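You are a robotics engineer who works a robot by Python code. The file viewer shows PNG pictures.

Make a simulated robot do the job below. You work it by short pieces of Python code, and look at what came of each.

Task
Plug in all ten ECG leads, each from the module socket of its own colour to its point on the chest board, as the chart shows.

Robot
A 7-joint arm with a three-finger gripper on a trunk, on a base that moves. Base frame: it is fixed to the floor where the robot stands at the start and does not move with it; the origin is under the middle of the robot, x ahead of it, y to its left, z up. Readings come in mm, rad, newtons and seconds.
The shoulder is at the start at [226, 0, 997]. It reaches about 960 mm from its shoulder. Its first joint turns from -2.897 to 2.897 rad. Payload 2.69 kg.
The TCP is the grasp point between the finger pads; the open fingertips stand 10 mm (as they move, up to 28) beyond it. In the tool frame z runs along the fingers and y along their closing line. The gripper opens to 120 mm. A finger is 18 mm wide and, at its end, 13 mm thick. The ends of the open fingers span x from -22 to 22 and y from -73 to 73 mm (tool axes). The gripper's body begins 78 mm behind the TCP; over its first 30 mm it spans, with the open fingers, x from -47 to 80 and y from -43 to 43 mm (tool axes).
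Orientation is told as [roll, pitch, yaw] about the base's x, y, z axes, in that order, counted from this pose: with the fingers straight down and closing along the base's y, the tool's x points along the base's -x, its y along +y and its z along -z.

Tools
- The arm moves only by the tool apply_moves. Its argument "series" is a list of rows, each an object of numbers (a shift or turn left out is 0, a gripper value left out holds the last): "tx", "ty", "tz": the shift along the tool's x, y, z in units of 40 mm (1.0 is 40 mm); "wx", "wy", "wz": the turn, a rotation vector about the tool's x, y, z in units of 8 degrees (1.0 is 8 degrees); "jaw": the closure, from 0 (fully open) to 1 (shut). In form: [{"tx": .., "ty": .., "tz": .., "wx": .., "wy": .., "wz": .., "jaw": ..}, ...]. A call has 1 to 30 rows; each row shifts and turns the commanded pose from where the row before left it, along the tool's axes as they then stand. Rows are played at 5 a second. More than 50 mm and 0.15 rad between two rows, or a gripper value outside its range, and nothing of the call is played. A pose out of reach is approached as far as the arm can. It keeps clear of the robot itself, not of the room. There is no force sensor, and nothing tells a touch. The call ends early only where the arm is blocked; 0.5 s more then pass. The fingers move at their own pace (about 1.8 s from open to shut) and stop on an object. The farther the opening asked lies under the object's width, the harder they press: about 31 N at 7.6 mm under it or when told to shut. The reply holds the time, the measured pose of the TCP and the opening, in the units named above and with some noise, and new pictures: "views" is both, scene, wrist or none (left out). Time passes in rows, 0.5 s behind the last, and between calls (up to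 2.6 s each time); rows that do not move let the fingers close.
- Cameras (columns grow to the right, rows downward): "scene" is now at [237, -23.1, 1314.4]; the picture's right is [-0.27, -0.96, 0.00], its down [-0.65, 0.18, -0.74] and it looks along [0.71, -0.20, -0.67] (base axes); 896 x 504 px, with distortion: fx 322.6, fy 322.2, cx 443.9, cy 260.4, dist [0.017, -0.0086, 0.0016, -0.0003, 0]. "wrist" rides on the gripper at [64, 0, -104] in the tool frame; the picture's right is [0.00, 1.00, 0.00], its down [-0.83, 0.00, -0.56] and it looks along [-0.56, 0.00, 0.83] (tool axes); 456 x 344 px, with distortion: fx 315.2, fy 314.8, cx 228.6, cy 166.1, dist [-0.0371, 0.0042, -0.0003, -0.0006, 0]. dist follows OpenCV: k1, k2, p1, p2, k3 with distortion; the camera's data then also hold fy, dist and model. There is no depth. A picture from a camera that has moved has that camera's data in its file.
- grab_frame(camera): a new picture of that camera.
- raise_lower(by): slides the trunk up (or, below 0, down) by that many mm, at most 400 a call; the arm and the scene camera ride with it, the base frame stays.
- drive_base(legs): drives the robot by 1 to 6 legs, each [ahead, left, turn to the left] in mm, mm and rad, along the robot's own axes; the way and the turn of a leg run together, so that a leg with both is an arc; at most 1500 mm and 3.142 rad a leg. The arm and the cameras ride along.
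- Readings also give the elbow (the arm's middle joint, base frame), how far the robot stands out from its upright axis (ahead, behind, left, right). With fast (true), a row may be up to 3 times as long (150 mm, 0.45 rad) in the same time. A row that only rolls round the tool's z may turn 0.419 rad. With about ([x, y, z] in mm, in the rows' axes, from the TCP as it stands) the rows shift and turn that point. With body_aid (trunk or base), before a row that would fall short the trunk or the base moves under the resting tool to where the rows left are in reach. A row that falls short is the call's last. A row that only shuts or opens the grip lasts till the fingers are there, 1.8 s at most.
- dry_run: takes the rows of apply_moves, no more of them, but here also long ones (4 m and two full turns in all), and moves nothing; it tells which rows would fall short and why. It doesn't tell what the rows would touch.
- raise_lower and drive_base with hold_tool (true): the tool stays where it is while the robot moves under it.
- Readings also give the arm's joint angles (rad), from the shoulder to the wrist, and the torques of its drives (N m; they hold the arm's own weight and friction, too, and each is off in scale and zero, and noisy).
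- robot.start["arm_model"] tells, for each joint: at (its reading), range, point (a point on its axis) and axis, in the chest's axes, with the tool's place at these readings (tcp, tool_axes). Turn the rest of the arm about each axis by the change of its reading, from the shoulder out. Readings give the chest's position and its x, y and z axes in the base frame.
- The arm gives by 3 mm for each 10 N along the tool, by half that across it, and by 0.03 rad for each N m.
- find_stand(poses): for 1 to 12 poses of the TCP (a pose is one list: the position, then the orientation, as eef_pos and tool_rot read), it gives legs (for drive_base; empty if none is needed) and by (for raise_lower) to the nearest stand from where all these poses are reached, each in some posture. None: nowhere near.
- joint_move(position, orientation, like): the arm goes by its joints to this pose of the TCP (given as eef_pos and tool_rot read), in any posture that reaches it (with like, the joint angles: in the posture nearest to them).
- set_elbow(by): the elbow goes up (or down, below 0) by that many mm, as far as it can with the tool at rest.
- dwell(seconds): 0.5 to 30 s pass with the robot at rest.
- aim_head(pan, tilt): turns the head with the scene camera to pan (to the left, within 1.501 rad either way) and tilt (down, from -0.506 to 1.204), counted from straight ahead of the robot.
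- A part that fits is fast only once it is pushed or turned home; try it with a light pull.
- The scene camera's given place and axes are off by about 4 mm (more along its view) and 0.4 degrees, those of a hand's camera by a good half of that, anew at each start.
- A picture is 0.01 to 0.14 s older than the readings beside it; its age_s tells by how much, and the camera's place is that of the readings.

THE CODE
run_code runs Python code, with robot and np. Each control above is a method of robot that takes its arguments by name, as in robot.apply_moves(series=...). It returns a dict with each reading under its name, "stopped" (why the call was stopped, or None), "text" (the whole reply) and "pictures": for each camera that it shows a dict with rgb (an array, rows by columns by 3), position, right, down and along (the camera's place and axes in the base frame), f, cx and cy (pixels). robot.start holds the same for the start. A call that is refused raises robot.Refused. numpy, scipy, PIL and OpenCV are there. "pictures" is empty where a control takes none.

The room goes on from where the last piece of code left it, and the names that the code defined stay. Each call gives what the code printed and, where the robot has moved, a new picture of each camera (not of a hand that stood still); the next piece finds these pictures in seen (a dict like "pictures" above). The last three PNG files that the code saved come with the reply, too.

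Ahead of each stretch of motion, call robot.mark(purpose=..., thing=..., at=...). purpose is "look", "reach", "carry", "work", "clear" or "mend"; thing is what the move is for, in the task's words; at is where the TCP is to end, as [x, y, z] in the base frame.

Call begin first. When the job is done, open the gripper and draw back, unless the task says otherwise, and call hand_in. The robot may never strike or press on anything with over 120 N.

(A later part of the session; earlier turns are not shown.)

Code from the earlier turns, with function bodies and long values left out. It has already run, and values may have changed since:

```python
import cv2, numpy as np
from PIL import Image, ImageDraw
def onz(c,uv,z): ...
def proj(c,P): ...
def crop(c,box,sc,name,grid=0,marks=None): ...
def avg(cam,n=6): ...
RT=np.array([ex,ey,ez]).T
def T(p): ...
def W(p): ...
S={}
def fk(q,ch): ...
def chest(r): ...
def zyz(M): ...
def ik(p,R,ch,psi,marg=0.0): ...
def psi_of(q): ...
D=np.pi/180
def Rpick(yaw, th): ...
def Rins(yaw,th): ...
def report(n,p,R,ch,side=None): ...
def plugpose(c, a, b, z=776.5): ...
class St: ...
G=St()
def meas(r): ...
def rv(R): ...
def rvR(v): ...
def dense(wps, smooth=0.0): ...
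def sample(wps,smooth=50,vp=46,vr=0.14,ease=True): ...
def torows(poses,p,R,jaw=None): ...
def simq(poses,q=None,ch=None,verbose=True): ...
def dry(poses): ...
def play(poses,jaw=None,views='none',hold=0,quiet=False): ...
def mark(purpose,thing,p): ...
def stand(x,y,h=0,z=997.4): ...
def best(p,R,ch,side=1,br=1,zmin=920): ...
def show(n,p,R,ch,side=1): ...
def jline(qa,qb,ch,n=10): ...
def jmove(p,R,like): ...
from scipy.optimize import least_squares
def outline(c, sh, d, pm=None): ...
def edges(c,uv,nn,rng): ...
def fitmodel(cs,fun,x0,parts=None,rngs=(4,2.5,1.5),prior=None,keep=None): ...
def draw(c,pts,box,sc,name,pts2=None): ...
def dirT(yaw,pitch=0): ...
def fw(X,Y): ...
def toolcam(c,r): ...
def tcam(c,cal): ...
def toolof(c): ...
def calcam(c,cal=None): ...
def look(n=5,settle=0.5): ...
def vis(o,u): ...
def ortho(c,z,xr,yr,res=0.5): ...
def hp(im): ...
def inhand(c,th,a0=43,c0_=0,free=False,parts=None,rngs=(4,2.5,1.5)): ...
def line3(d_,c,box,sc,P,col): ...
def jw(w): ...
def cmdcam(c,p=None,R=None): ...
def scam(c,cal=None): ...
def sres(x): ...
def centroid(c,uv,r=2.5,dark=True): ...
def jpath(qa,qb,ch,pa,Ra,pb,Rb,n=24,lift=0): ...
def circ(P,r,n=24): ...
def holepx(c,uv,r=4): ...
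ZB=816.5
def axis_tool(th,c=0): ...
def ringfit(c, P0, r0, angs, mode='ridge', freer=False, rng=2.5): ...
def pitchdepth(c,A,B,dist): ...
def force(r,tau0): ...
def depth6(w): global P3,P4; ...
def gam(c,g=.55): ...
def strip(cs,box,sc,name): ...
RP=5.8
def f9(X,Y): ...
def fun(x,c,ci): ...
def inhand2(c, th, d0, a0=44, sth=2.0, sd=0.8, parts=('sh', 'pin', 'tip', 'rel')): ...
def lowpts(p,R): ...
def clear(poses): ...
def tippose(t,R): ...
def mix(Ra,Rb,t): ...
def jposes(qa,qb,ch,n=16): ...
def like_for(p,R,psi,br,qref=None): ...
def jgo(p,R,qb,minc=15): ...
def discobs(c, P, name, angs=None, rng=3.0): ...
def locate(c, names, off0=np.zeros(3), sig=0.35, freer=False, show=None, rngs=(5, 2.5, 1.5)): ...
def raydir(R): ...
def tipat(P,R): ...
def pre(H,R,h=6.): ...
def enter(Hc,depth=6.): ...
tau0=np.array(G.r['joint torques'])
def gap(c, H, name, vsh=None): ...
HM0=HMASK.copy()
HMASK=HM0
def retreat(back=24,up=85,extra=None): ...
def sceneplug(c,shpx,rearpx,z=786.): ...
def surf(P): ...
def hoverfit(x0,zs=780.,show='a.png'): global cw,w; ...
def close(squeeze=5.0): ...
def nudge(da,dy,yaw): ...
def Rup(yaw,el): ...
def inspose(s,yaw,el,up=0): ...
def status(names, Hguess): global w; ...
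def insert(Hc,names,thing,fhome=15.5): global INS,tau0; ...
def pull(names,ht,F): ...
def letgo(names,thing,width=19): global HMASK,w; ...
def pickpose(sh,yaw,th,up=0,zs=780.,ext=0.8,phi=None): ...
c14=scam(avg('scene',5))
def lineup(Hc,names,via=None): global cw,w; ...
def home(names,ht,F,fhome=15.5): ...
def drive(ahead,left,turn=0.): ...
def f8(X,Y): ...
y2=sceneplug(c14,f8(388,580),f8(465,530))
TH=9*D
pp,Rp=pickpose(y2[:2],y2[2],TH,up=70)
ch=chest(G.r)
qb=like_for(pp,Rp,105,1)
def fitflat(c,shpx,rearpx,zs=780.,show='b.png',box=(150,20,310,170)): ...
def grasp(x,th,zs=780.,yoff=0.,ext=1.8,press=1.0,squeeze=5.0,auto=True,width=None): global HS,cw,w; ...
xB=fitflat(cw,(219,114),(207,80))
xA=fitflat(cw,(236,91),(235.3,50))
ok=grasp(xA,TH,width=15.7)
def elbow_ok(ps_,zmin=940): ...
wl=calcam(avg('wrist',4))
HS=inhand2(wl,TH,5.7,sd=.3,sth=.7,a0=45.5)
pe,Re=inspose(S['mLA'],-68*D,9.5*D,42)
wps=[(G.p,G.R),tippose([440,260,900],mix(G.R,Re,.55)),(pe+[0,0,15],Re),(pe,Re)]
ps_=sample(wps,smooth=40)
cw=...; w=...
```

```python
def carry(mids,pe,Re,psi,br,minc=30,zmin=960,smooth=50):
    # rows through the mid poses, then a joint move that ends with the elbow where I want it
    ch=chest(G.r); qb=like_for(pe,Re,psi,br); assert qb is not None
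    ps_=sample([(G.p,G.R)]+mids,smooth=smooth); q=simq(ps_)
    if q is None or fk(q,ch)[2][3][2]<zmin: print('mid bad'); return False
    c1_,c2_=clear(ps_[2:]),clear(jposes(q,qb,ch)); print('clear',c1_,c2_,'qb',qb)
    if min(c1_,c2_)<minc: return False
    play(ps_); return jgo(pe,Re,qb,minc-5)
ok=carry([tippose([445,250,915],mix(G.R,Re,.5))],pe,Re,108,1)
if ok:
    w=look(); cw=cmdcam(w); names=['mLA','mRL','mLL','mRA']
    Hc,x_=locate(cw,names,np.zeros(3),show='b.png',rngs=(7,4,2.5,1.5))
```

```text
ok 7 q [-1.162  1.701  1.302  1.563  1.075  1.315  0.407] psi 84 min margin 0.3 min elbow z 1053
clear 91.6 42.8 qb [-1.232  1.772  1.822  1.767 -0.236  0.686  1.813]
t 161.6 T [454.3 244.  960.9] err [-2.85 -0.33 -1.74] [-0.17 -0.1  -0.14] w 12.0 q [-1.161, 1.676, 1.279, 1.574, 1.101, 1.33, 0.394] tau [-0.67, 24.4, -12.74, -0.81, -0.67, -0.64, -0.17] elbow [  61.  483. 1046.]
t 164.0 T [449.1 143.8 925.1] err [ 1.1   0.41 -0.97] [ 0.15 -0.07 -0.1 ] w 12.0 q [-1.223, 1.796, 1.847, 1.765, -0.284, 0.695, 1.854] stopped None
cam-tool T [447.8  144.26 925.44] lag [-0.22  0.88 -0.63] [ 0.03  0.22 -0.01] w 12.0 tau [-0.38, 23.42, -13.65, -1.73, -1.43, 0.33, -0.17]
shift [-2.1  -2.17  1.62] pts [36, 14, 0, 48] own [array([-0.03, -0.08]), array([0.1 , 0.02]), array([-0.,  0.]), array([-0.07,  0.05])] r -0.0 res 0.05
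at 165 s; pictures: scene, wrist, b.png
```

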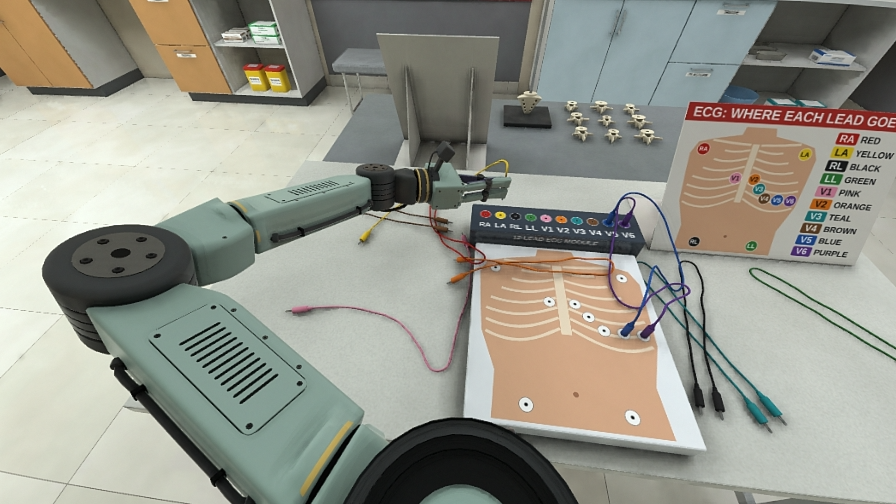

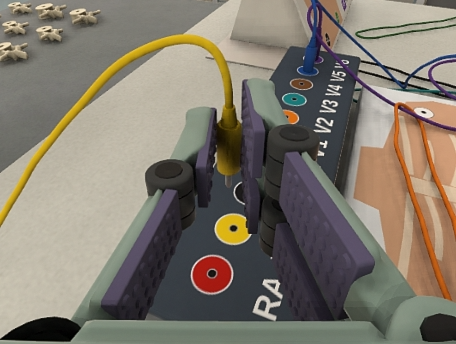

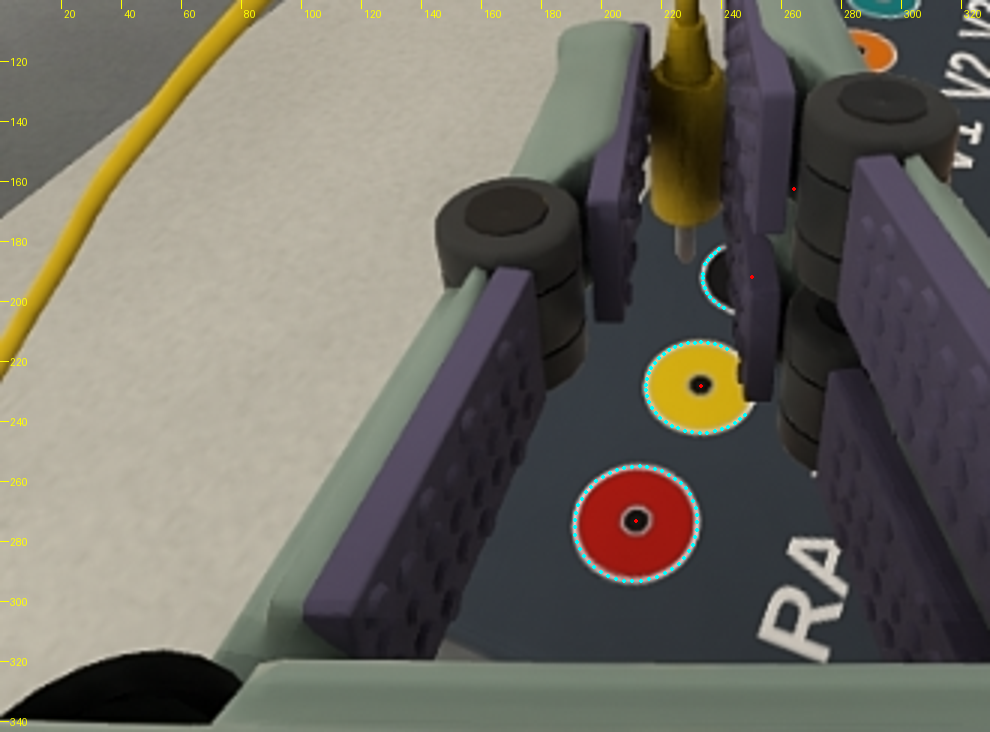

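```python
names=['mLA','mRA']
Hc=lineup(Hc,names)
ok=insert(Hc,names,'yellow lead (LA) into module socket LA')
if ok: letgo(names,'yellow lead (LA), module end')
strip(INS,(200,100,260,205),5,'a.png')
```

```text
cam-tool T [443.94 148.11 892.3 ] lag [0.57 0.73 0.62] [-0.02  0.23 -0.14] w 12.0 tau [0.25, 23.19, -13.21, -0.53, -1.34, 0.38, -0.11]
shift [-2.76 -1.96  0.21] pts [11, 38] own [array([ 0.05, -0.06]), array([-0.05,  0.06])] r -0.0001 res 0.05
hole-tip [ 1.95 -6.02 -7.4 ]
cam-tool T [445.2  142.22 879.15] lag [-0.19  1.04  1.87] [ 0.04 -0.    0.  ] w 12.0 tau [0.25, 23.0, -11.61, 0.99, -0.78, 0.67, -0.26]
shift [-2.07 -1.01  0.94] pts [9, 25] own [array([-0.02, -0.09]), array([0.02, 0.09])] r -0.0001 res 0.04
   hole-tip [0.72 0.03 5.88] F [2.6 0.2 2.8]
lean [-0.1  0.2]
cam-tool T [445.14 141.02 870.9 ] lag [-0.81 -0.24  7.1 ] [-0.86 -0.31  0.08] w 12.0 tau [1.78, 19.52, -3.27, 0.86, 2.03, -0.04, -0.19]
shift [-1.98 -2.53  0.27] pts [4, 23] own [array([ 0.02, -0.07]), array([-0.02,  0.07])] r -0.0001 res 0.03
   hole-tip [ 0.65  0.38 13.03] F [ 4.6  1.4 18.8]
cam-tool T [445.96 142.65 871.38] lag [0.  1.4 0. ] [-0.09  0.27  0.08] w 12.0 tau [1.42, 23.39, -12.7, 0.24, -1.22, 0.57, -0.17]
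shift [-1.54 -0.53  0.15] pts [4, 24] own [array([ 0.04, -0.11]), array([-0.04,  0.11])] r -0.0001 res 0.04
   hole-tip [ 0.73  0.14 12.86] F [0.3 1.7 1. ]
cam-tool T [445.51 140.78 871.31] lag [-0.45 -0.48 -1.47] [-0.11  0.27 -0.06] w 12.0 tau [0.36, 24.73, -15.6, -0.27, -2.0, 0.73, -0.1]
shift [-2.11 -2.34  0.13] pts [4, 24] own [array([ 0.01, -0.11]), array([-0.01,  0.11])] r -0.0001 res 0.02
   hole-tip [ 0.65  0.25 12.9 ] F [-0.1  0.2 -4.4]
pull -4.4 gave 0.13
cam-tool T [446.76 142.11 873.49] lag [0.8  0.85 0.71] [-0.12  0.34  0.02] w 18.7 tau [0.01, 23.48, -13.31, -0.57, -1.33, 0.35, -0.19]
shift [-0.82 -0.96  0.67] pts [4, 24] own [array([ 0.04, -0.09]), array([-0.04,  0.09])] r -0.0001 res 0.03
gap 0.5
at 174 s; pictures: scene, wrist, b.png, a.png
```

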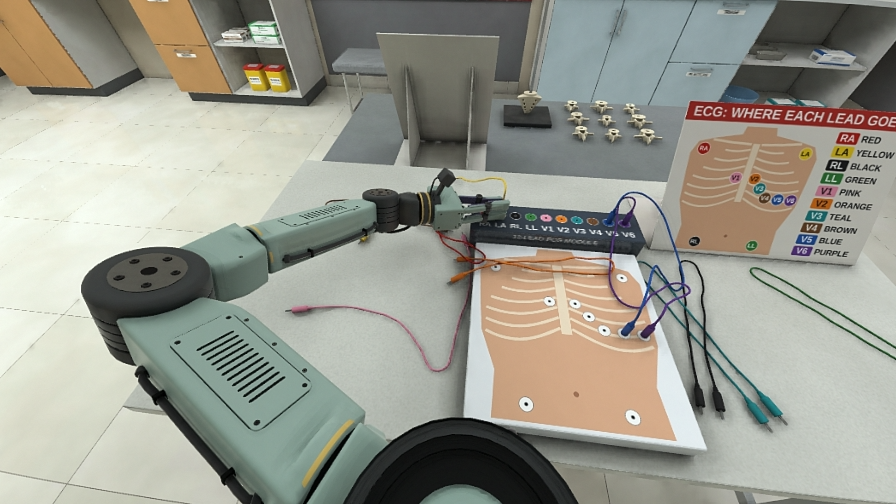

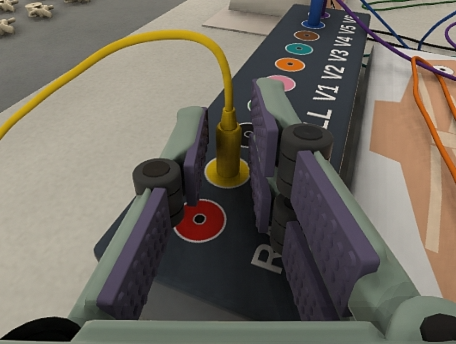

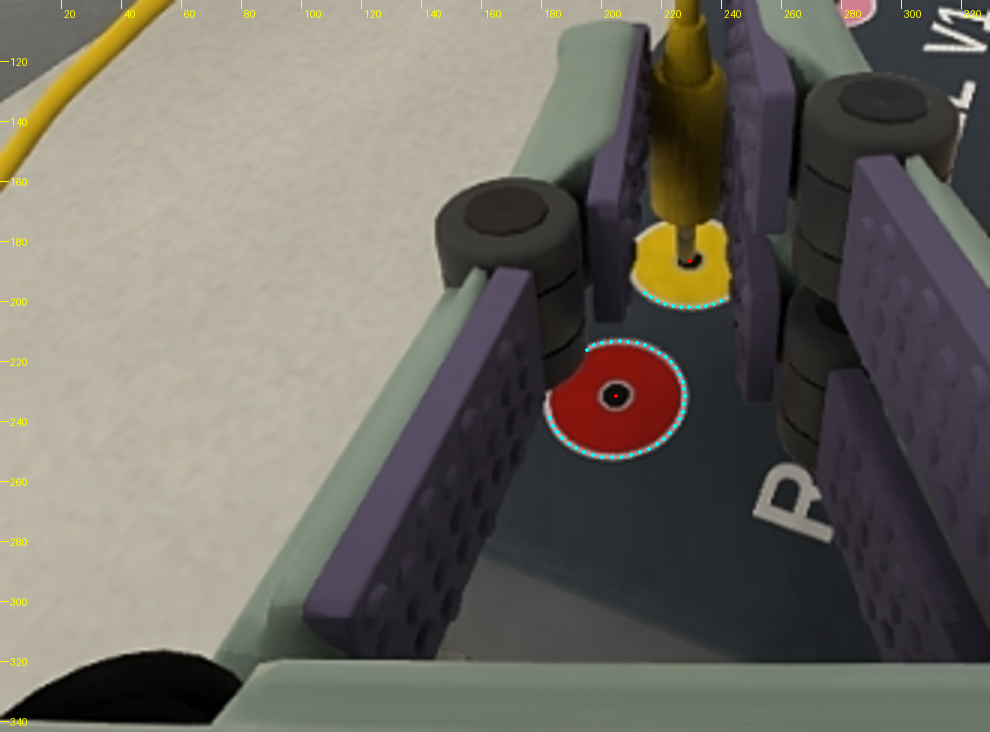

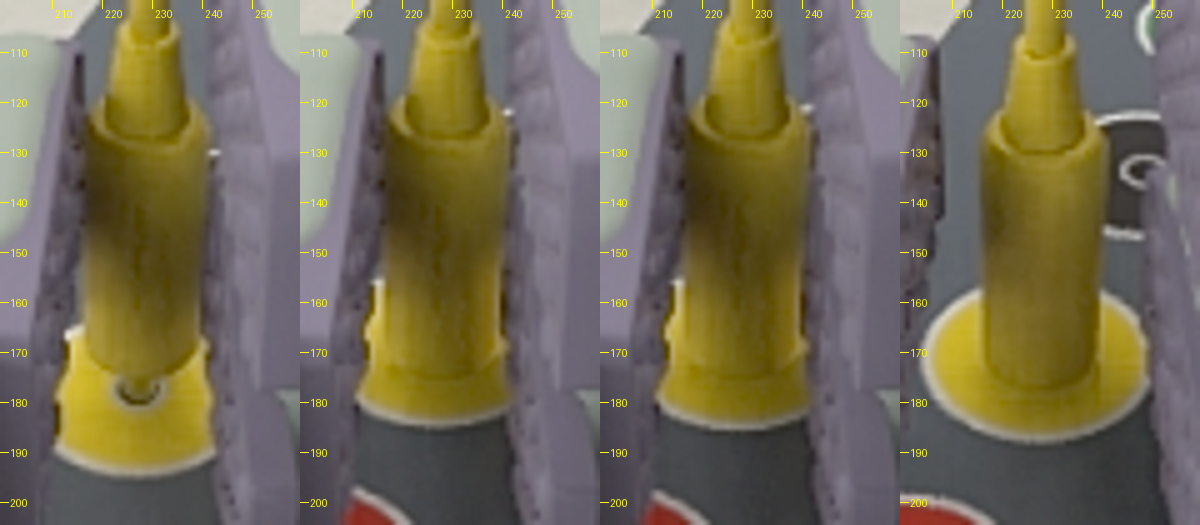

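```python
def reach(x,th,thing,br=1,psi=105,up=65,minc=35,zs=780.,show='b.png'):
    pp,Rp=pickpose(x[:2],x[2],th,up=up,zs=zs); mark('reach',thing,pp-[0,0,up]); ch=chest(G.r)
    qb=like_for(pp,Rp,psi,br); qa=np.array(G.r['joint angles'])
    if clear(jposes(qa,qb,ch))>=minc: ok=jgo(pp,Rp,qb,minc)
    else:
        pm_=(G.p+pp)/2; pm_[2]=max(G.p[2],pp[2]+40)
        ps_=sample([(G.p,G.R),(pm_,mix(G.R,Rp,.55)),(pp+[0,0,25],Rp),(pp,Rp)],smooth=50); print('rows, clear',clear(ps_))
        ok=clear(ps_)>=minc and elbow_ok(ps_,960)
        if ok: play(ps_)
    return hoverfit(x,zs=zs,show=show) if ok else None
retreat(up=90)
TH=10.5*D; PHI=3.5*D
x=reach(xB,TH,'yellow lead (LA), second plug')
c17=scam(avg('scene',5))
```

```text
t 177.6 T [420.8 420.9 877.1] err [-0.56  0.51  1.18] [0.03 0.29 0.38] w 18.7 q [-0.995, 1.854, 1.693, 1.15, 1.227, 1.772, 0.131] stopped None
cam-tool T [420.93 420.6  876.13] lag [-0.43  0.22  0.21] [0.05 0.24 0.56] w 18.7 tau [-0.11, 30.5, -10.63, -1.93, -0.07, 0.21, -0.07]
plug [396.22 430.62] yaw 162.7 res 0.12 moved [ 1.73  4.18 -0.02]
at 178 s; pictures: scene, wrist, b.png
```

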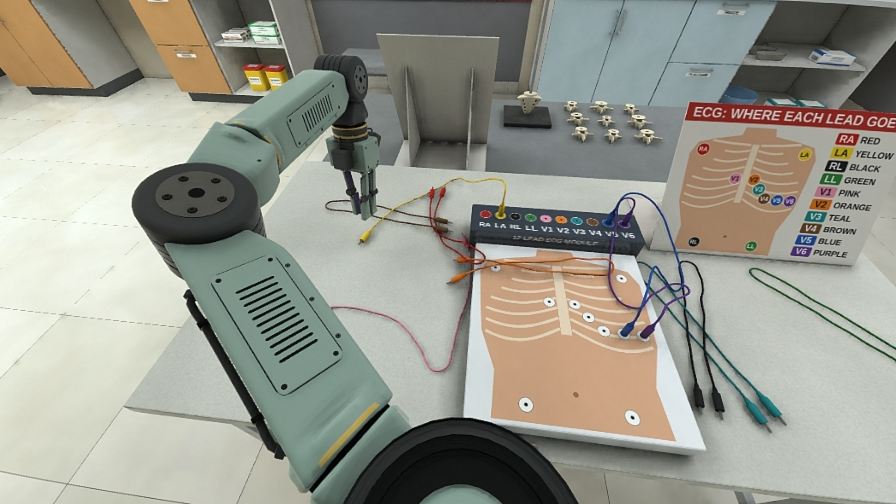

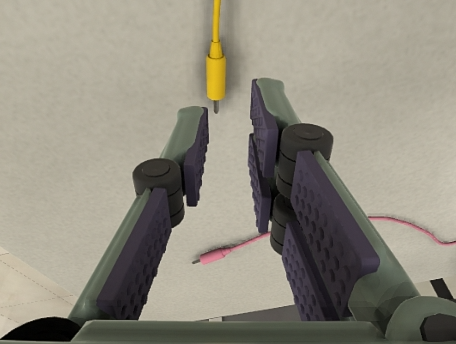

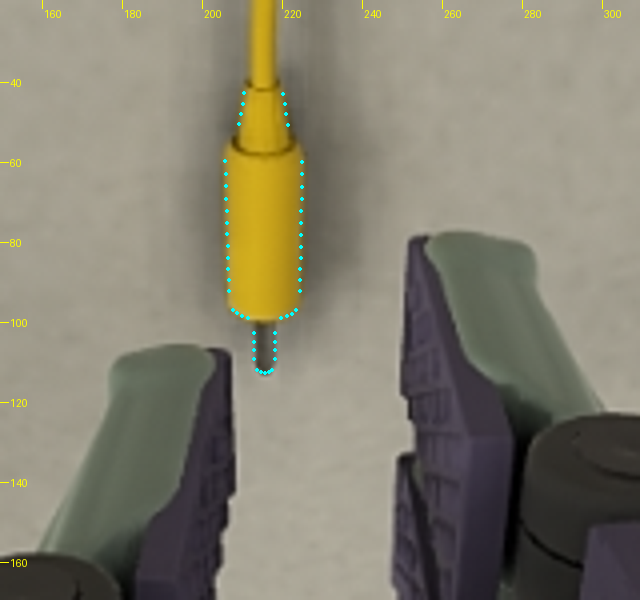

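```python
ok=grasp(x,TH,ext=1.6,press=1.2)
def topview(c,z,xr,yr,name,res=.5,pts=None):
    im=Image.fromarray(ortho(c,z,xr,yr,res)); d=ImageDraw.Draw(im)
    for X in range(int(np.ceil(xr[0]/50))*50,int(xr[1]),50): Y=(xr[1]-X)/res; d.line([(0,Y),(8,Y)],fill=(0,0,255)); d.text((10,Y-5),str(X),fill=(0,0,255))
    for Yv in range(int(np.ceil(yr[0]/50))*50,int(yr[1]),50): X=(yr[1]-Yv)/res; d.line([(X,0),(X,8)],fill=(0,0,255)); d.text((X+2,8),str(Yv),fill=(0,0,255))
    if pts is not None:
        for P in pts: X=(yr[1]-P[1])/res;Y=(xr[1]-P[0])/res; d.ellipse([X-2,Y-2,X+2,Y+2],fill=(0,255,255))
    im.save(name)
topview(c17,ZB+2,(150,500),(-260,260),'b.png',pts=[T(S[n]) for n in ('LA','RA','V1','V2','V3','V4')])
```

```text
cam-tool T [422.58 425.02 816.52] lag [-1.11  1.35  0.6 ] [0.13 0.   0.19] w 18.7 tau [-0.17, 31.72, -11.1, -1.19, -0.1, 0.24, -0.12]
near fit [ 0.81 -0.15 -0.  ] res 0.14
cam-tool T [424.11 423.55 810.68] lag [-0.38  0.08  0.96] [0.13 0.05 0.37] w 18.7 tau [-0.11, 29.39, -10.13, -1.08, -0.03, 0.31, -0.08]
a 46.52 (corner 43.26) y 0.69 yaw 0.04 pitch,n  res 0.17 sh [-24.799   0.685  30.575]
F [ 1.1 -0.1  3.4]
not closed
at 181 s; pictures: scene, wrist, a.png, b.png
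```

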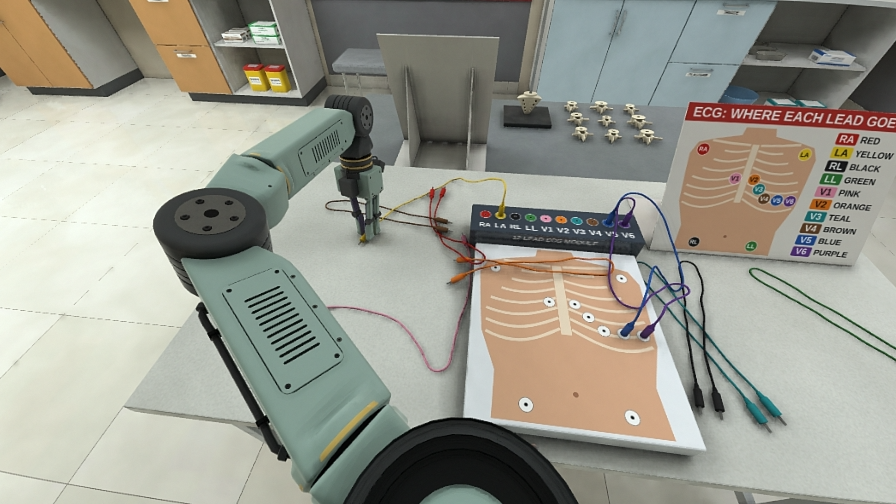

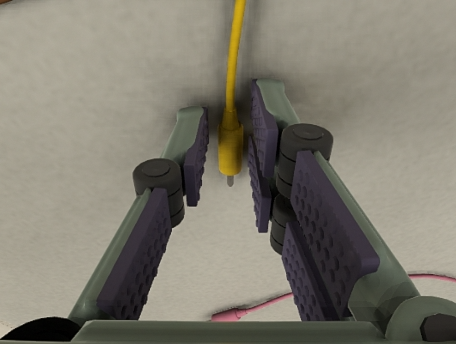

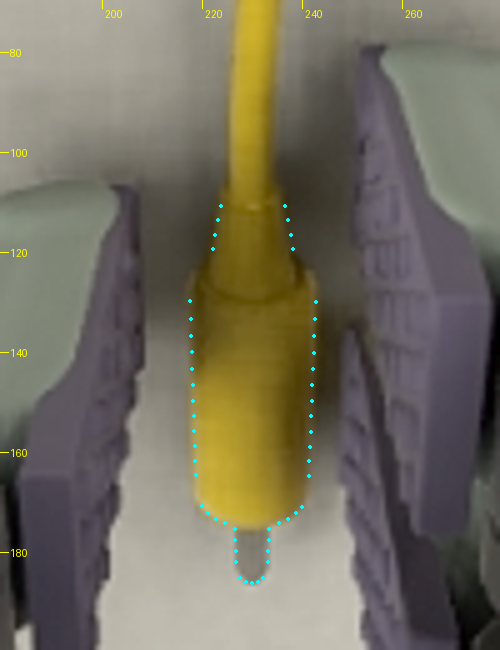

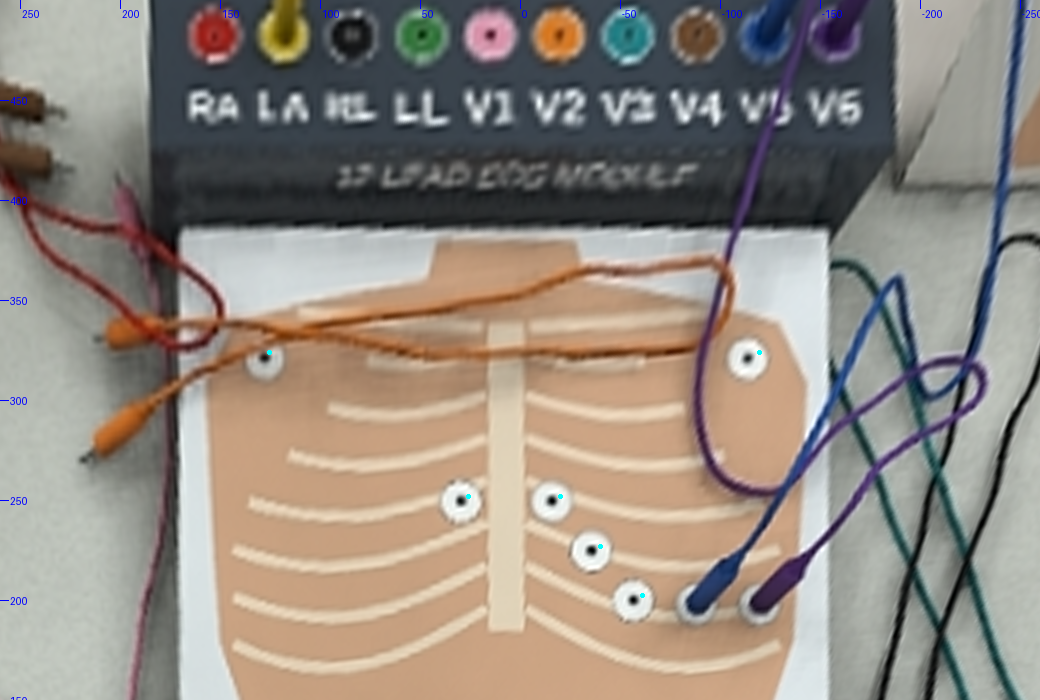

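```python
nudge(-1.6,.5,x[2]); ok=close()
if ok:
    mark('carry','yellow lead (LA) to chest point LA',S['LA']+[0,0,25])
    r=play(sample([(G.p,G.R),(G.p+[0,0,70],G.R)],vp=30),quiet=True)
    wl=calcam(avg('wrist',4)); HS=inhand2(wl,TH,6.1,sd=.3,sth=.7,a0=45.5)
    ch=chest(G.r); pe,Re=inspose(S['LA'],-46*D,13.8*D,55); show('LA',pe,Re,ch)
    Rm=Rup(-88*D,30*D)
    mids=[tippose([400,200,980],mix(G.R,Rm,.45)),tippose([350,-80,1020],mix(G.R,Rm,.85)),tippose([335,-320,985],Rm)]
    ps_=sample([(G.p,G.R)]+mids,smooth=90); q=simq(ps_); qb=like_for(pe,Re,105,-1); jline(q,qb,ch,6)
```

```text
width 11.6
a 44.42 (corner 43.27) y -0.41 yaw -0.82 th 10.5 d 5.86 res 0.19 tip [-36.209  -0.606  32.597]
LA          psi 80 [-0.89  1.38  1.61  2.53  2.86  0.91 -1.21] m 0.00 ez 926 | psi 105 [-0.84  1.79  1.74  2.53 -0.07 -0.84  1.4 ] m 0.04 ez 1070 |
ok 19 q [-0.279  1.732  1.328  1.645  1.23   0.76   0.163] psi 87 min margin 0.24 min elbow z 1063
0.0 [ 335. -334. 1019.] [ 0.03 -0.87 -0.5 ] [ 0.03 -0.5   0.87] wrist [ 327. -106. 1150.]
0.17 [ 293. -333. 1031.] [-0.05 -0.94 -0.33] [-0.02 -0.33  0.94] wrist [ 307.  -84. 1118.]
0.33 [ 273. -319. 1042.] [-0.04 -0.99 -0.16] [-0.01 -0.16  0.99] wrist [ 283.  -59. 1084.]
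0.5 [ 275. -293. 1041.] [ 0.07 -1.   -0.04] [ 0.03 -0.03  1.  ] wrist [ 256.  -31. 1050.]
0.67 [ 295. -255. 1020.] [ 0.27 -0.96  0.  ] [0.06 0.02 1.  ] wrist [ 225.   -1. 1019.]
0.83 [ 318. -199.  974.] [ 0.49 -0.87 -0.07] [ 0.1  -0.02  0.99] wrist [190.  31. 992.]
1.0 [ 327. -123.  908.] [ 0.67 -0.7  -0.24] [ 0.18 -0.16  0.97] wrist [149.  61. 971.]
at 184 s; pictures: scene, wrist
```

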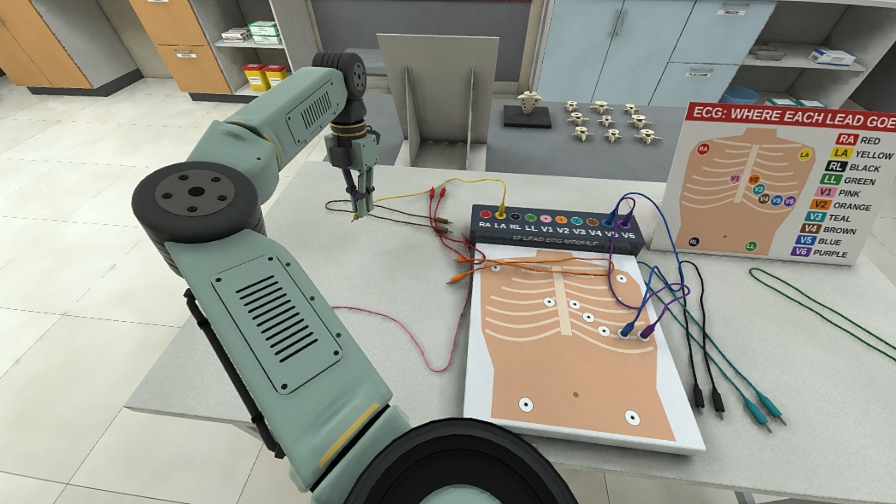

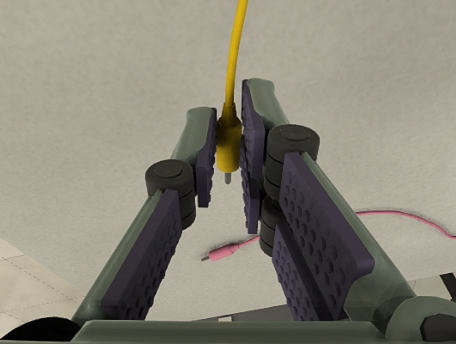

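```python
c18=scam(avg('scene',6))
crop(c18,(360,160,530,260),7,'a.png',grid=10)
for p in [(445,184),(430,193),(410,203),(460,180),(480,181)]: print(p,[T(onz(c18,p,z)).round() for z in (782,830,880)])
print('red',T(onz(c18,(431,192),786)),T(onz(c18,(442,191),786)))
```

```text
(445, 184) [array([640., 266., 782.]), array([573., 258., 830.]), array([502., 249., 880.])]
(430, 193) [array([595., 301., 782.]), array([532., 290., 830.]), array([465., 278., 880.])]
(410, 203) [array([547., 346., 782.]), array([488., 331., 830.]), array([426., 315., 880.])]
(460, 180) [array([664., 226., 782.]), array([594., 222., 830.]), array([521., 217., 880.])]
(480, 181) [array([665., 170., 782.]), array([595., 171., 830.]), array([522., 172., 880.])]
red [594.443 297.93  786.   ] [602.101 269.229 786.   ]
at 184 s; pictures: a.png
```

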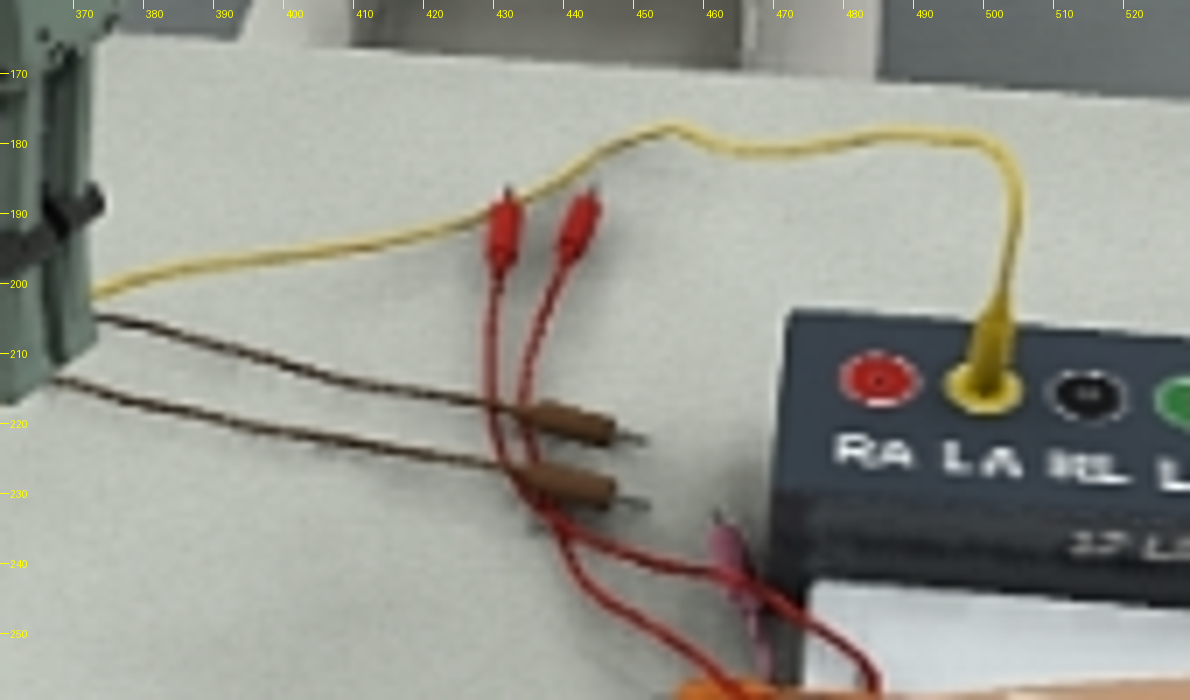

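```python
pe,Re=inspose(S['LA'],-52*D,13.8*D,55)
Rm=Rup(-88*D,24*D)
for zz in (1110,1080,1050):
    mids=[tippose([480,400,960],mix(G.R,Rm,.3)),tippose([520,340,zz],mix(G.R,Rm,.68)),tippose([430,20,zz+10],mix(G.R,Rm,.9)),tippose([335,-310,985],Rm)]
    ps_=sample([(G.p,G.R)]+mids,smooth=90); q=simq(ps_)
    if q is not None: print(zz,dry(ps_)); break
qb=like_for(pe,Re,105,-1); print(qb,clear(jposes(q,qb,ch)))
```

```text
fail at 5 of 25 [-0.661  1.906  1.487  0.387  1.125  1.924  0.807]
fail at 5 of 24 [-0.664  1.903  1.487  0.39   1.11   1.917  0.817]
fail at 5 of 24 [-0.69   1.893  1.48   0.441  1.108  1.9    0.794]
Traceback (most recent call last):
  File "code89", line 8, in <module>
    qb=like_for(pe,Re,105,-1); print(qb,clear(jposes(q,qb,ch)))
                                              ~~~~~~^^^^^^^^^
  File "code57", line 2, in jposes
    def jposes(qa,qb,ch,n=16): return [fk(qa+(qb-qa)*t,ch)[:2] for t in np.linspace(0,1,n+1)]
                                              ~~^~~
TypeError: unsupported operand type(s) for -: 'float' and 'NoneType'
at 184 s; pictures: none, as the robot has not moved
```

```python
mids=[tippose([470,380,970],Rup(-32*D,68*D)),tippose([505,290,1110],Rup(-55*D,38*D)),tippose([420,0,1110],Rup(-75*D,28*D)),tippose([335,-310,985],Rm)]
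ps_=sample([(G.p,G.R)]+mids,smooth=90); q=simq(ps_); print(dry(ps_))
qb=like_for(pe,Re,105,-1); print(qb,clear(jposes(q,qb,ch)))
print([round(simq(ps_[:k],verbose=False)[5],2) for k in range(2,len(ps_),2)])
```

```text
ok 24 q [-0.34   1.634  1.292  1.725  1.285  0.694  0.174] psi 82 min margin 0.26 min elbow z 1029
every row is in reach
[-0.905  1.788  1.743  2.491 -0.033 -0.642  1.415] 54.4
[np.float64(1.68), np.float64(1.57), np.float64(1.48), np.float64(1.48), np.float64(1.45), np.float64(1.35), np.float64(1.26), np.float64(1.14), np.float64(1.01), np.float64(0.89), np.float64(0.77)]
at 184 s; pictures: scene, wrist
```

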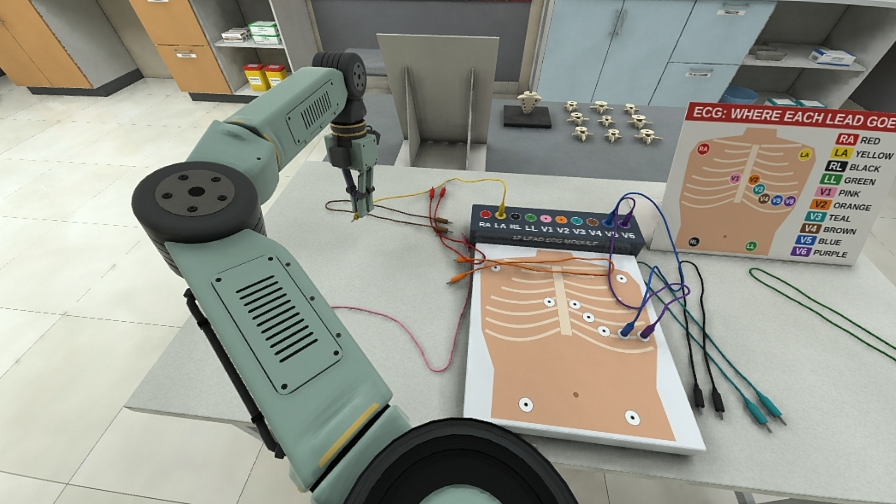

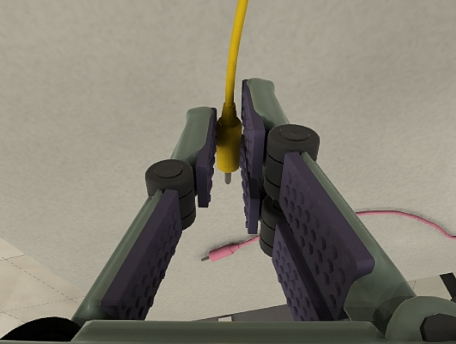

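```python
r=play(ps_); c19=avg('scene',2)
ok=r['grip_width']>10 and jgo(pe,Re,qb,35)
if ok:
    w=look(); cw=cmdcam(w); names=['LA','V2','V3']
    inhand2(w,HS['th'],6.0,sd=.3,sth=.7)
    draw(cw,proj(cw,[S[n] for n in ('LA','V2','V3','V4','V5')]),(0,0,456,344),2.5,'a.png')
```

```text
t 189.5 T [ 334.3 -294.7 1032.6] err [-0.08  0.28  1.26] [-0.02  0.05  0.14] w 11.6 q [-0.361, 1.73, 1.367, 1.719, 1.155, 0.609, 0.227] tau [-0.33, 23.83, -14.69, -0.82, -0.36, -0.97, -0.06] elbow [ 228.  264. 1059.]
t 192.6 T [ 309.9 -102.4  915. ] err [ 0.14 -0.92  0.56] [ 0.14  0.14 -0.27] w 11.6 q [-0.906, 1.791, 1.747, 2.487, -0.03, -0.634, 1.412] stopped None
cam-tool T [ 309.23 -101.8   913.82] lag [-0.52 -0.35 -0.62] [-0.    0.25 -0.14] w 11.6 tau [0.16, 16.32, -11.35, -0.05, 1.47, -0.16, -0.15]
a 44.22 (corner 43.29) y -0.41 yaw -0.76 th 10.3 d 5.71 res 0.17 tip [-36.001  -0.593  32.529]
at 193 s; pictures: scene, wrist, a.png
```

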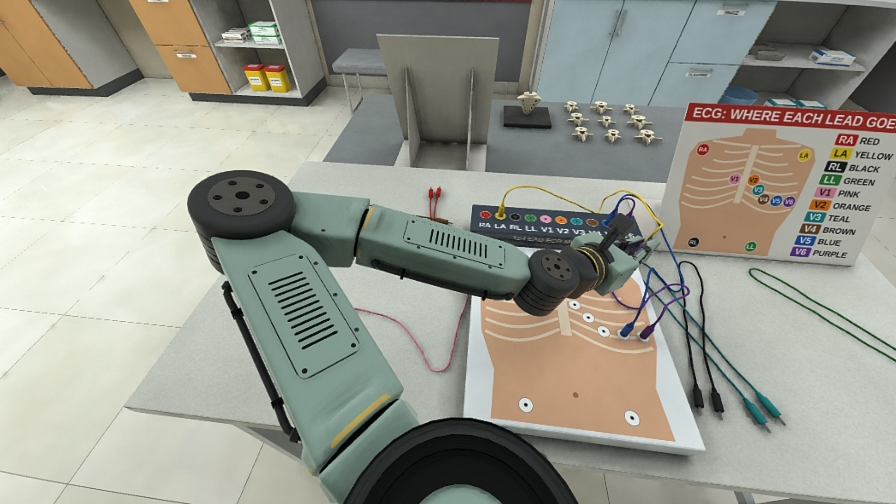

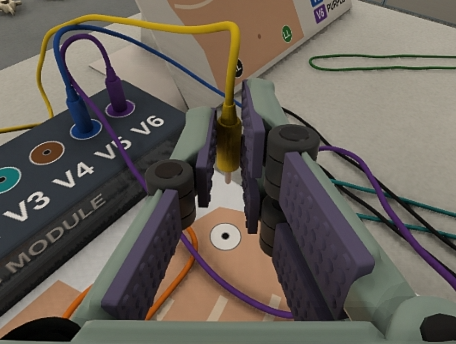

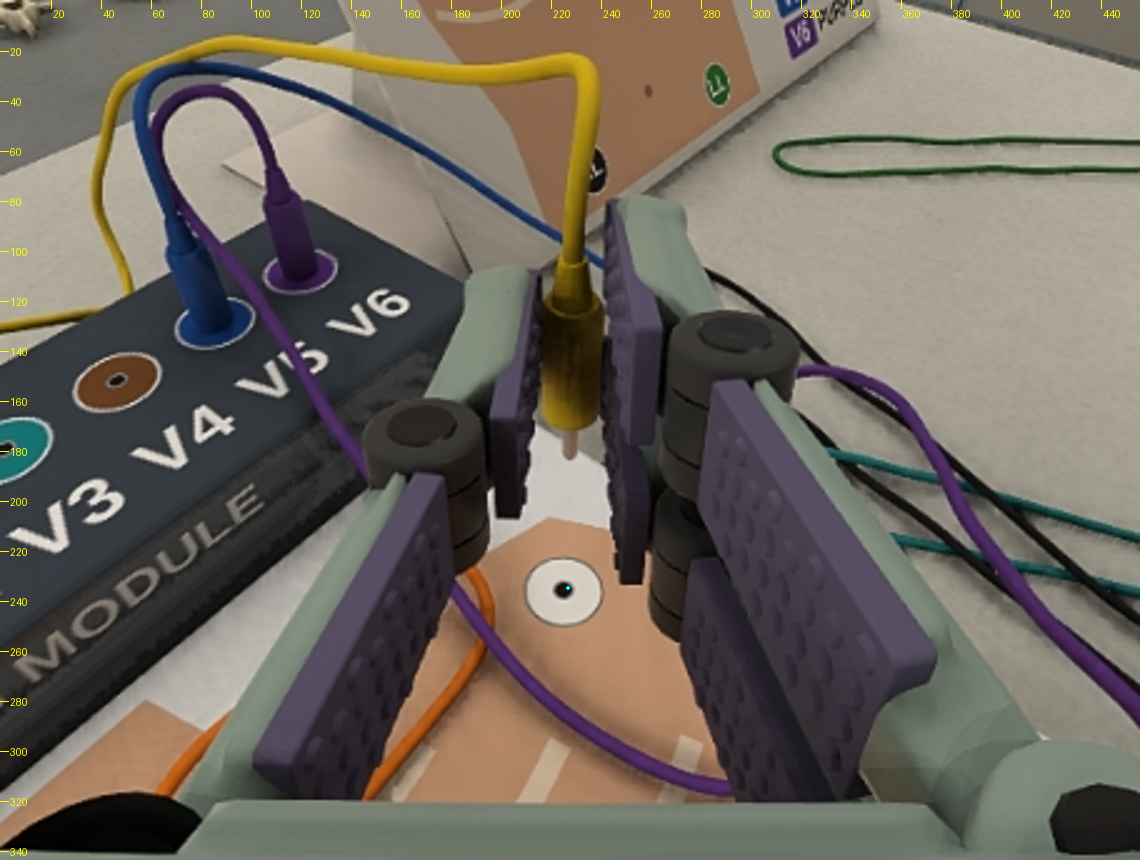

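```python
def locate(c,names,off0=np.zeros(3),sig=.35,freer=False,show=None,rngs=(5,2.5,1.5),s3=(4,4,4)):
    n=len(names); x=np.r_[off0,np.zeros(2*n),0]; s3=np.array(s3,float)
    cen=lambda x,i: S[names[i]]+x[:3]+np.r_[x[3+2*i:5+2*i],0]
    for rng in rngs:
        ob=[discobs(c,cen(x,i),names[i],rng=rng) for i in range(n)]
        def res(x):
            o=[((proj(c,cen(x,i)+m*(1+x[-1]))-e)*nn).sum(1)/.2 for i,(m,e,nn) in enumerate(ob) if len(m)>3]
            return np.concatenate(o+[x[3:-1]/sig*2,[x[-1]/(.1 if freer else .0002)],(x[:3]-off0)/s3])
        s=least_squares(res,x,loss='cauchy',f_scale=1.5 if rng<4 else 5,x_scale='jac');x=s.x
    print('shift',(x[:3]@RT).round(2),'pts',[len(o[0]) for o in ob],'own',np.abs(x[3:-1]).max().round(2),'res',round(float(np.median(np.abs(s.fun)))*.2,2))
    if show: draw(c,np.vstack([o[1] for o in ob]),(60,110,390,330),3,show,np.array([proj(c,cen(x,i)) for i in range(n)]))
    return cen(x,0),x
def lineup(Hc,names,via=None):
    global w,cw
    R=G.R; wps=[(G.p,R)]+(via or [])+[tipat(pre(Hc,R)+[0,0,8],R),tipat(pre(Hc,R),R)]
    play(sample(wps,smooth=10,vp=15),quiet=True); w=look(); cw=cmdcam(w)
    H,x_=locate(cw,names,Hc-S[names[0]],show='b.png',s3=(2,2,.6)); print('hole-tip',((H-G.p-G.R@HS['tip'])@RT).round(2))
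    return H
def status(names,Hguess):
    global w
    w=look(4); p,R=w['tool']; off=p+R@HS['tip']+Hguess-S[names[0]]
    H,x=locate(w,names,off,s3=(.8,.8,4)); ht=H-p-R@HS['tip']; F=force(G.r,tau0)
    print('   hole-tip',(ht@RT).round(2),'F',F.round(1)); return H,ht,F
def letgo(names,thing,width=19):
    global w,HMASK
    mark('clear',thing,G.p-45*G.R[:,2]+[0,0,70])
    play([(G.p,G.R)],jaw=jw(width),quiet=True); w=look(4); INS.append(w)
    p,R=w['tool']; HMASK=HM0.copy(); HMASK[100:200,205:250]=False; HMASK[100:176,214:243]=True
    try:
        Hw,_=locate(w,names,p+R@HS['tip']+[0,0,11]-S[names[0]],s3=(1.5,1.5,2)); HMASK=np.zeros_like(HM0); print('gap',gap(w,Hw,names[0]))
    finally: HMASK=HM0
HS=inhand2(w,HS['th'],6.0,sd=.3,sth=.7)
names=['LA']
Hc,x_=locate(cw,names,RT@np.array([-1.,0,0]),s3=(3,3,1.5)); H2,_=locate(cw,['LA','mV4','mV3'],RT@np.array([-1.,0,0]),sig=1.)
Hc=lineup(Hc,names)
```

```text
a 44.22 (corner 43.29) y -0.41 yaw -0.76 th 10.3 d 5.71 res 0.17 tip [-36.001  -0.593  32.529]
shift [ 0.48  1.05 -0.38] pts [48] own 0.0 res 0.08
shift [-0.52 -0.92  1.02] pts [48, 48, 22] own 2.47 res 0.1
cam-tool T [305.02 -95.05 865.05] lag [-1.63  0.66  0.2 ] [ 0.    0.33 -0.17] w 11.6 tau [-0.56, 17.02, -11.28, 1.41, 1.45, -0.13, -0.08]
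shift [ 0.15  1.06 -0.27] pts [12] own 0.0 res 0.03
hole-tip [ 3.27 -4.69 -5.89]
at 195 s; pictures: scene, wrist, b.png
```

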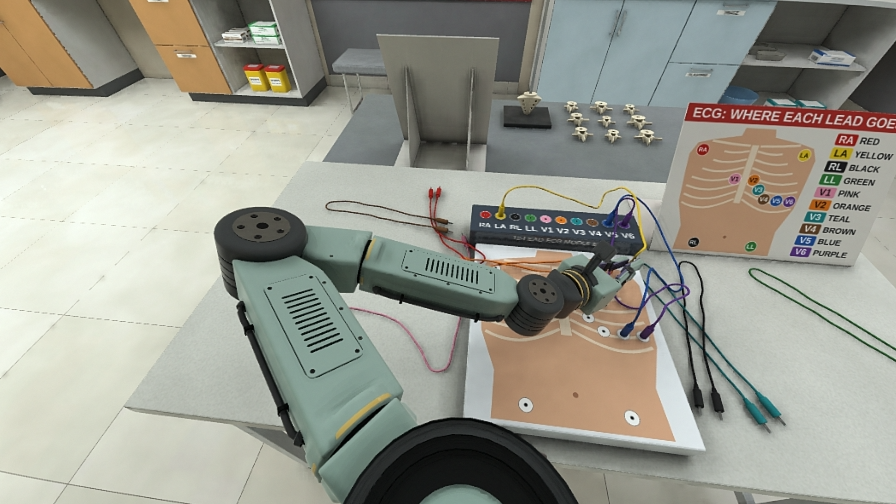

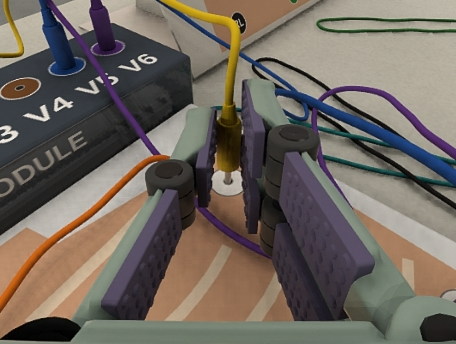

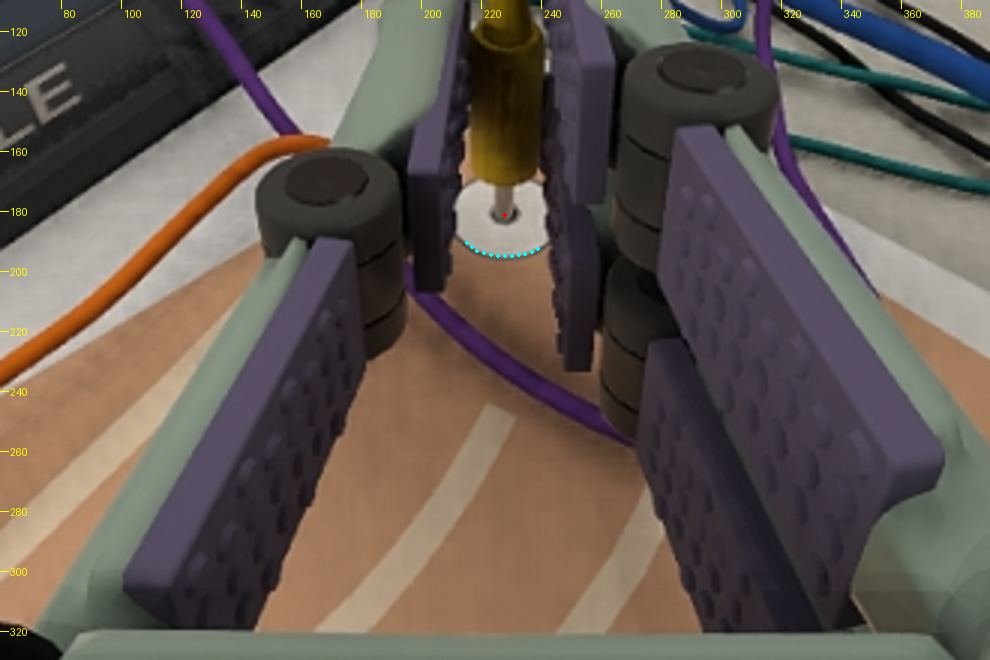

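```python
ok=insert(Hc,names,'yellow lead (LA) into chest point LA')
if ok: letgo(names,'yellow lead (LA), chest end')
strip(INS,(200,100,260,205),5,'a.png')
```

```text
cam-tool T [310.31 -99.57 853.85] lag [0.27 0.98 1.9 ] [-0.19  0.36 -0.28] w 11.6 tau [-0.42, 17.0, -10.02, 0.41, 1.08, -0.33, -0.01]
shift [0.04 1.66 0.6 ] pts [6] own 0.01 res 0.03
   hole-tip [-0.15 -0.02  6.  ] F [-2.   1.2  3.2]
lean [-2.2  2.7]
cam-tool T [307.52 -98.3  845.17] lag [-0.87  0.82  6.4 ] [-0.87 -0.64 -0.14] w 11.6 tau [0.52, 15.92, -1.15, 1.11, -2.16, 0.35, -0.12]
shift [-1.98  2.46 -1.11] pts [0] own 0.0 res 0.0
   hole-tip [-0.15 -0.02 12.5 ] F [ 2.9 -2.2 19.9]
cam-tool T [ 308.44 -100.43  845.42] lag [ 0.05 -1.3  -0.13] [-0.18  0.26 -0.23] w 11.6 tau [-0.27, 16.68, -11.06, 1.48, 1.32, -0.12, -0.03]
shift [-1.75  0.82 -1.31] pts [0] own 0.0 res 0.0
   hole-tip [-0.15 -0.02 12.5 ] F [-0.1  0.4  0.7]
cam-tool T [308.64 -98.85 845.66] lag [ 0.25  0.28 -1.2 ] [-0.02  0.45 -0.17] w 11.6 tau [-0.1, 17.59, -13.44, 1.73, 2.15, -0.14, -0.04]
shift [-1.68  2.54 -1.17] pts [0] own 0.0 res 0.0
   hole-tip [-0.15 -0.02 12.5 ] F [-0.5  1.2 -4. ]
pull -4.0 gave 0.0
cam-tool T [308.49 -98.46 847.42] lag [0.1  0.66 0.56] [-0.43  0.15  0.1 ] w 18.8 tau [-0.31, 15.57, -11.24, 1.07, 1.47, -0.1, -0.12]
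shift [-0.8   2.24  1.05] pts [35] own 0.01 res 0.08
gap 0.82
at 202 s; pictures: scene, wrist, a.png
```

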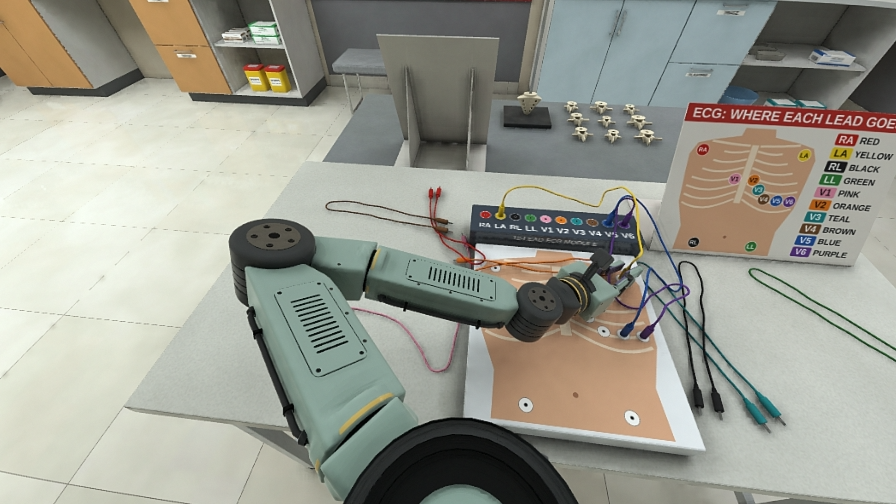

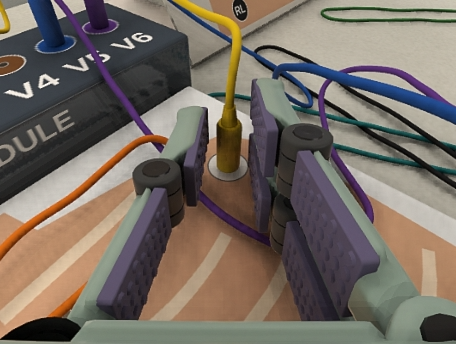

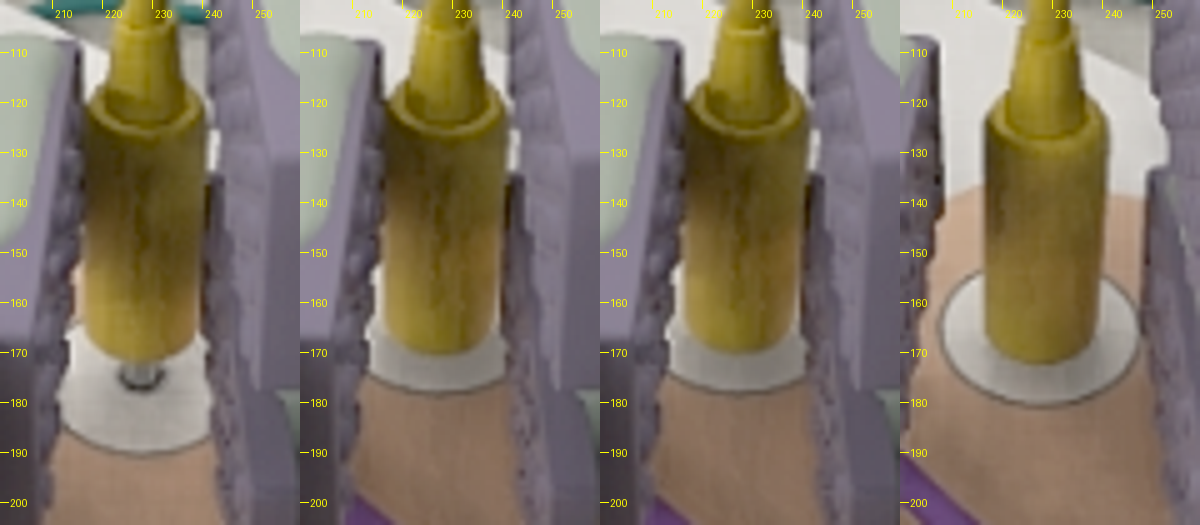

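```python
HM1=HM0.copy(); HM1[176:192,218:238]=False
def status(names,Hguess):
    global w,HMASK
    w=look(4); p,R=w['tool']; off=p+R@HS['tip']+Hguess-S[names[0]]; HMASK=HM1
    try: H,x=locate(w,names,off,s3=(.8,.8,4))
    finally: HMASK=HM0
    ht=H-p-R@HS['tip']; F=force(G.r,tau0)
    print('   hole-tip',(ht@RT).round(2),'F',F.round(1)); return H,ht,F
c19=scam(avg('scene',8))
crop(c19,(410,175,490,270),10,'a.png',grid=10)
retreat(up=100)
```

```text
Traceback (most recent call last):
  File "code94", line 12, in <module>
    retreat(up=100)
    ~~~~~~~^^^^^^^^
  File "code65", line 4, in retreat
    ps_=sample([(G.p,G.R),(p1,G.R),(p2,G.R)]+(extra or []),smooth=20,vp=32); q=simq(ps_,verbose=False); assert q is not None
                                                                                                               ^^^^^^^^^^^^^
AssertionError
at 202 s; pictures: a.png
```

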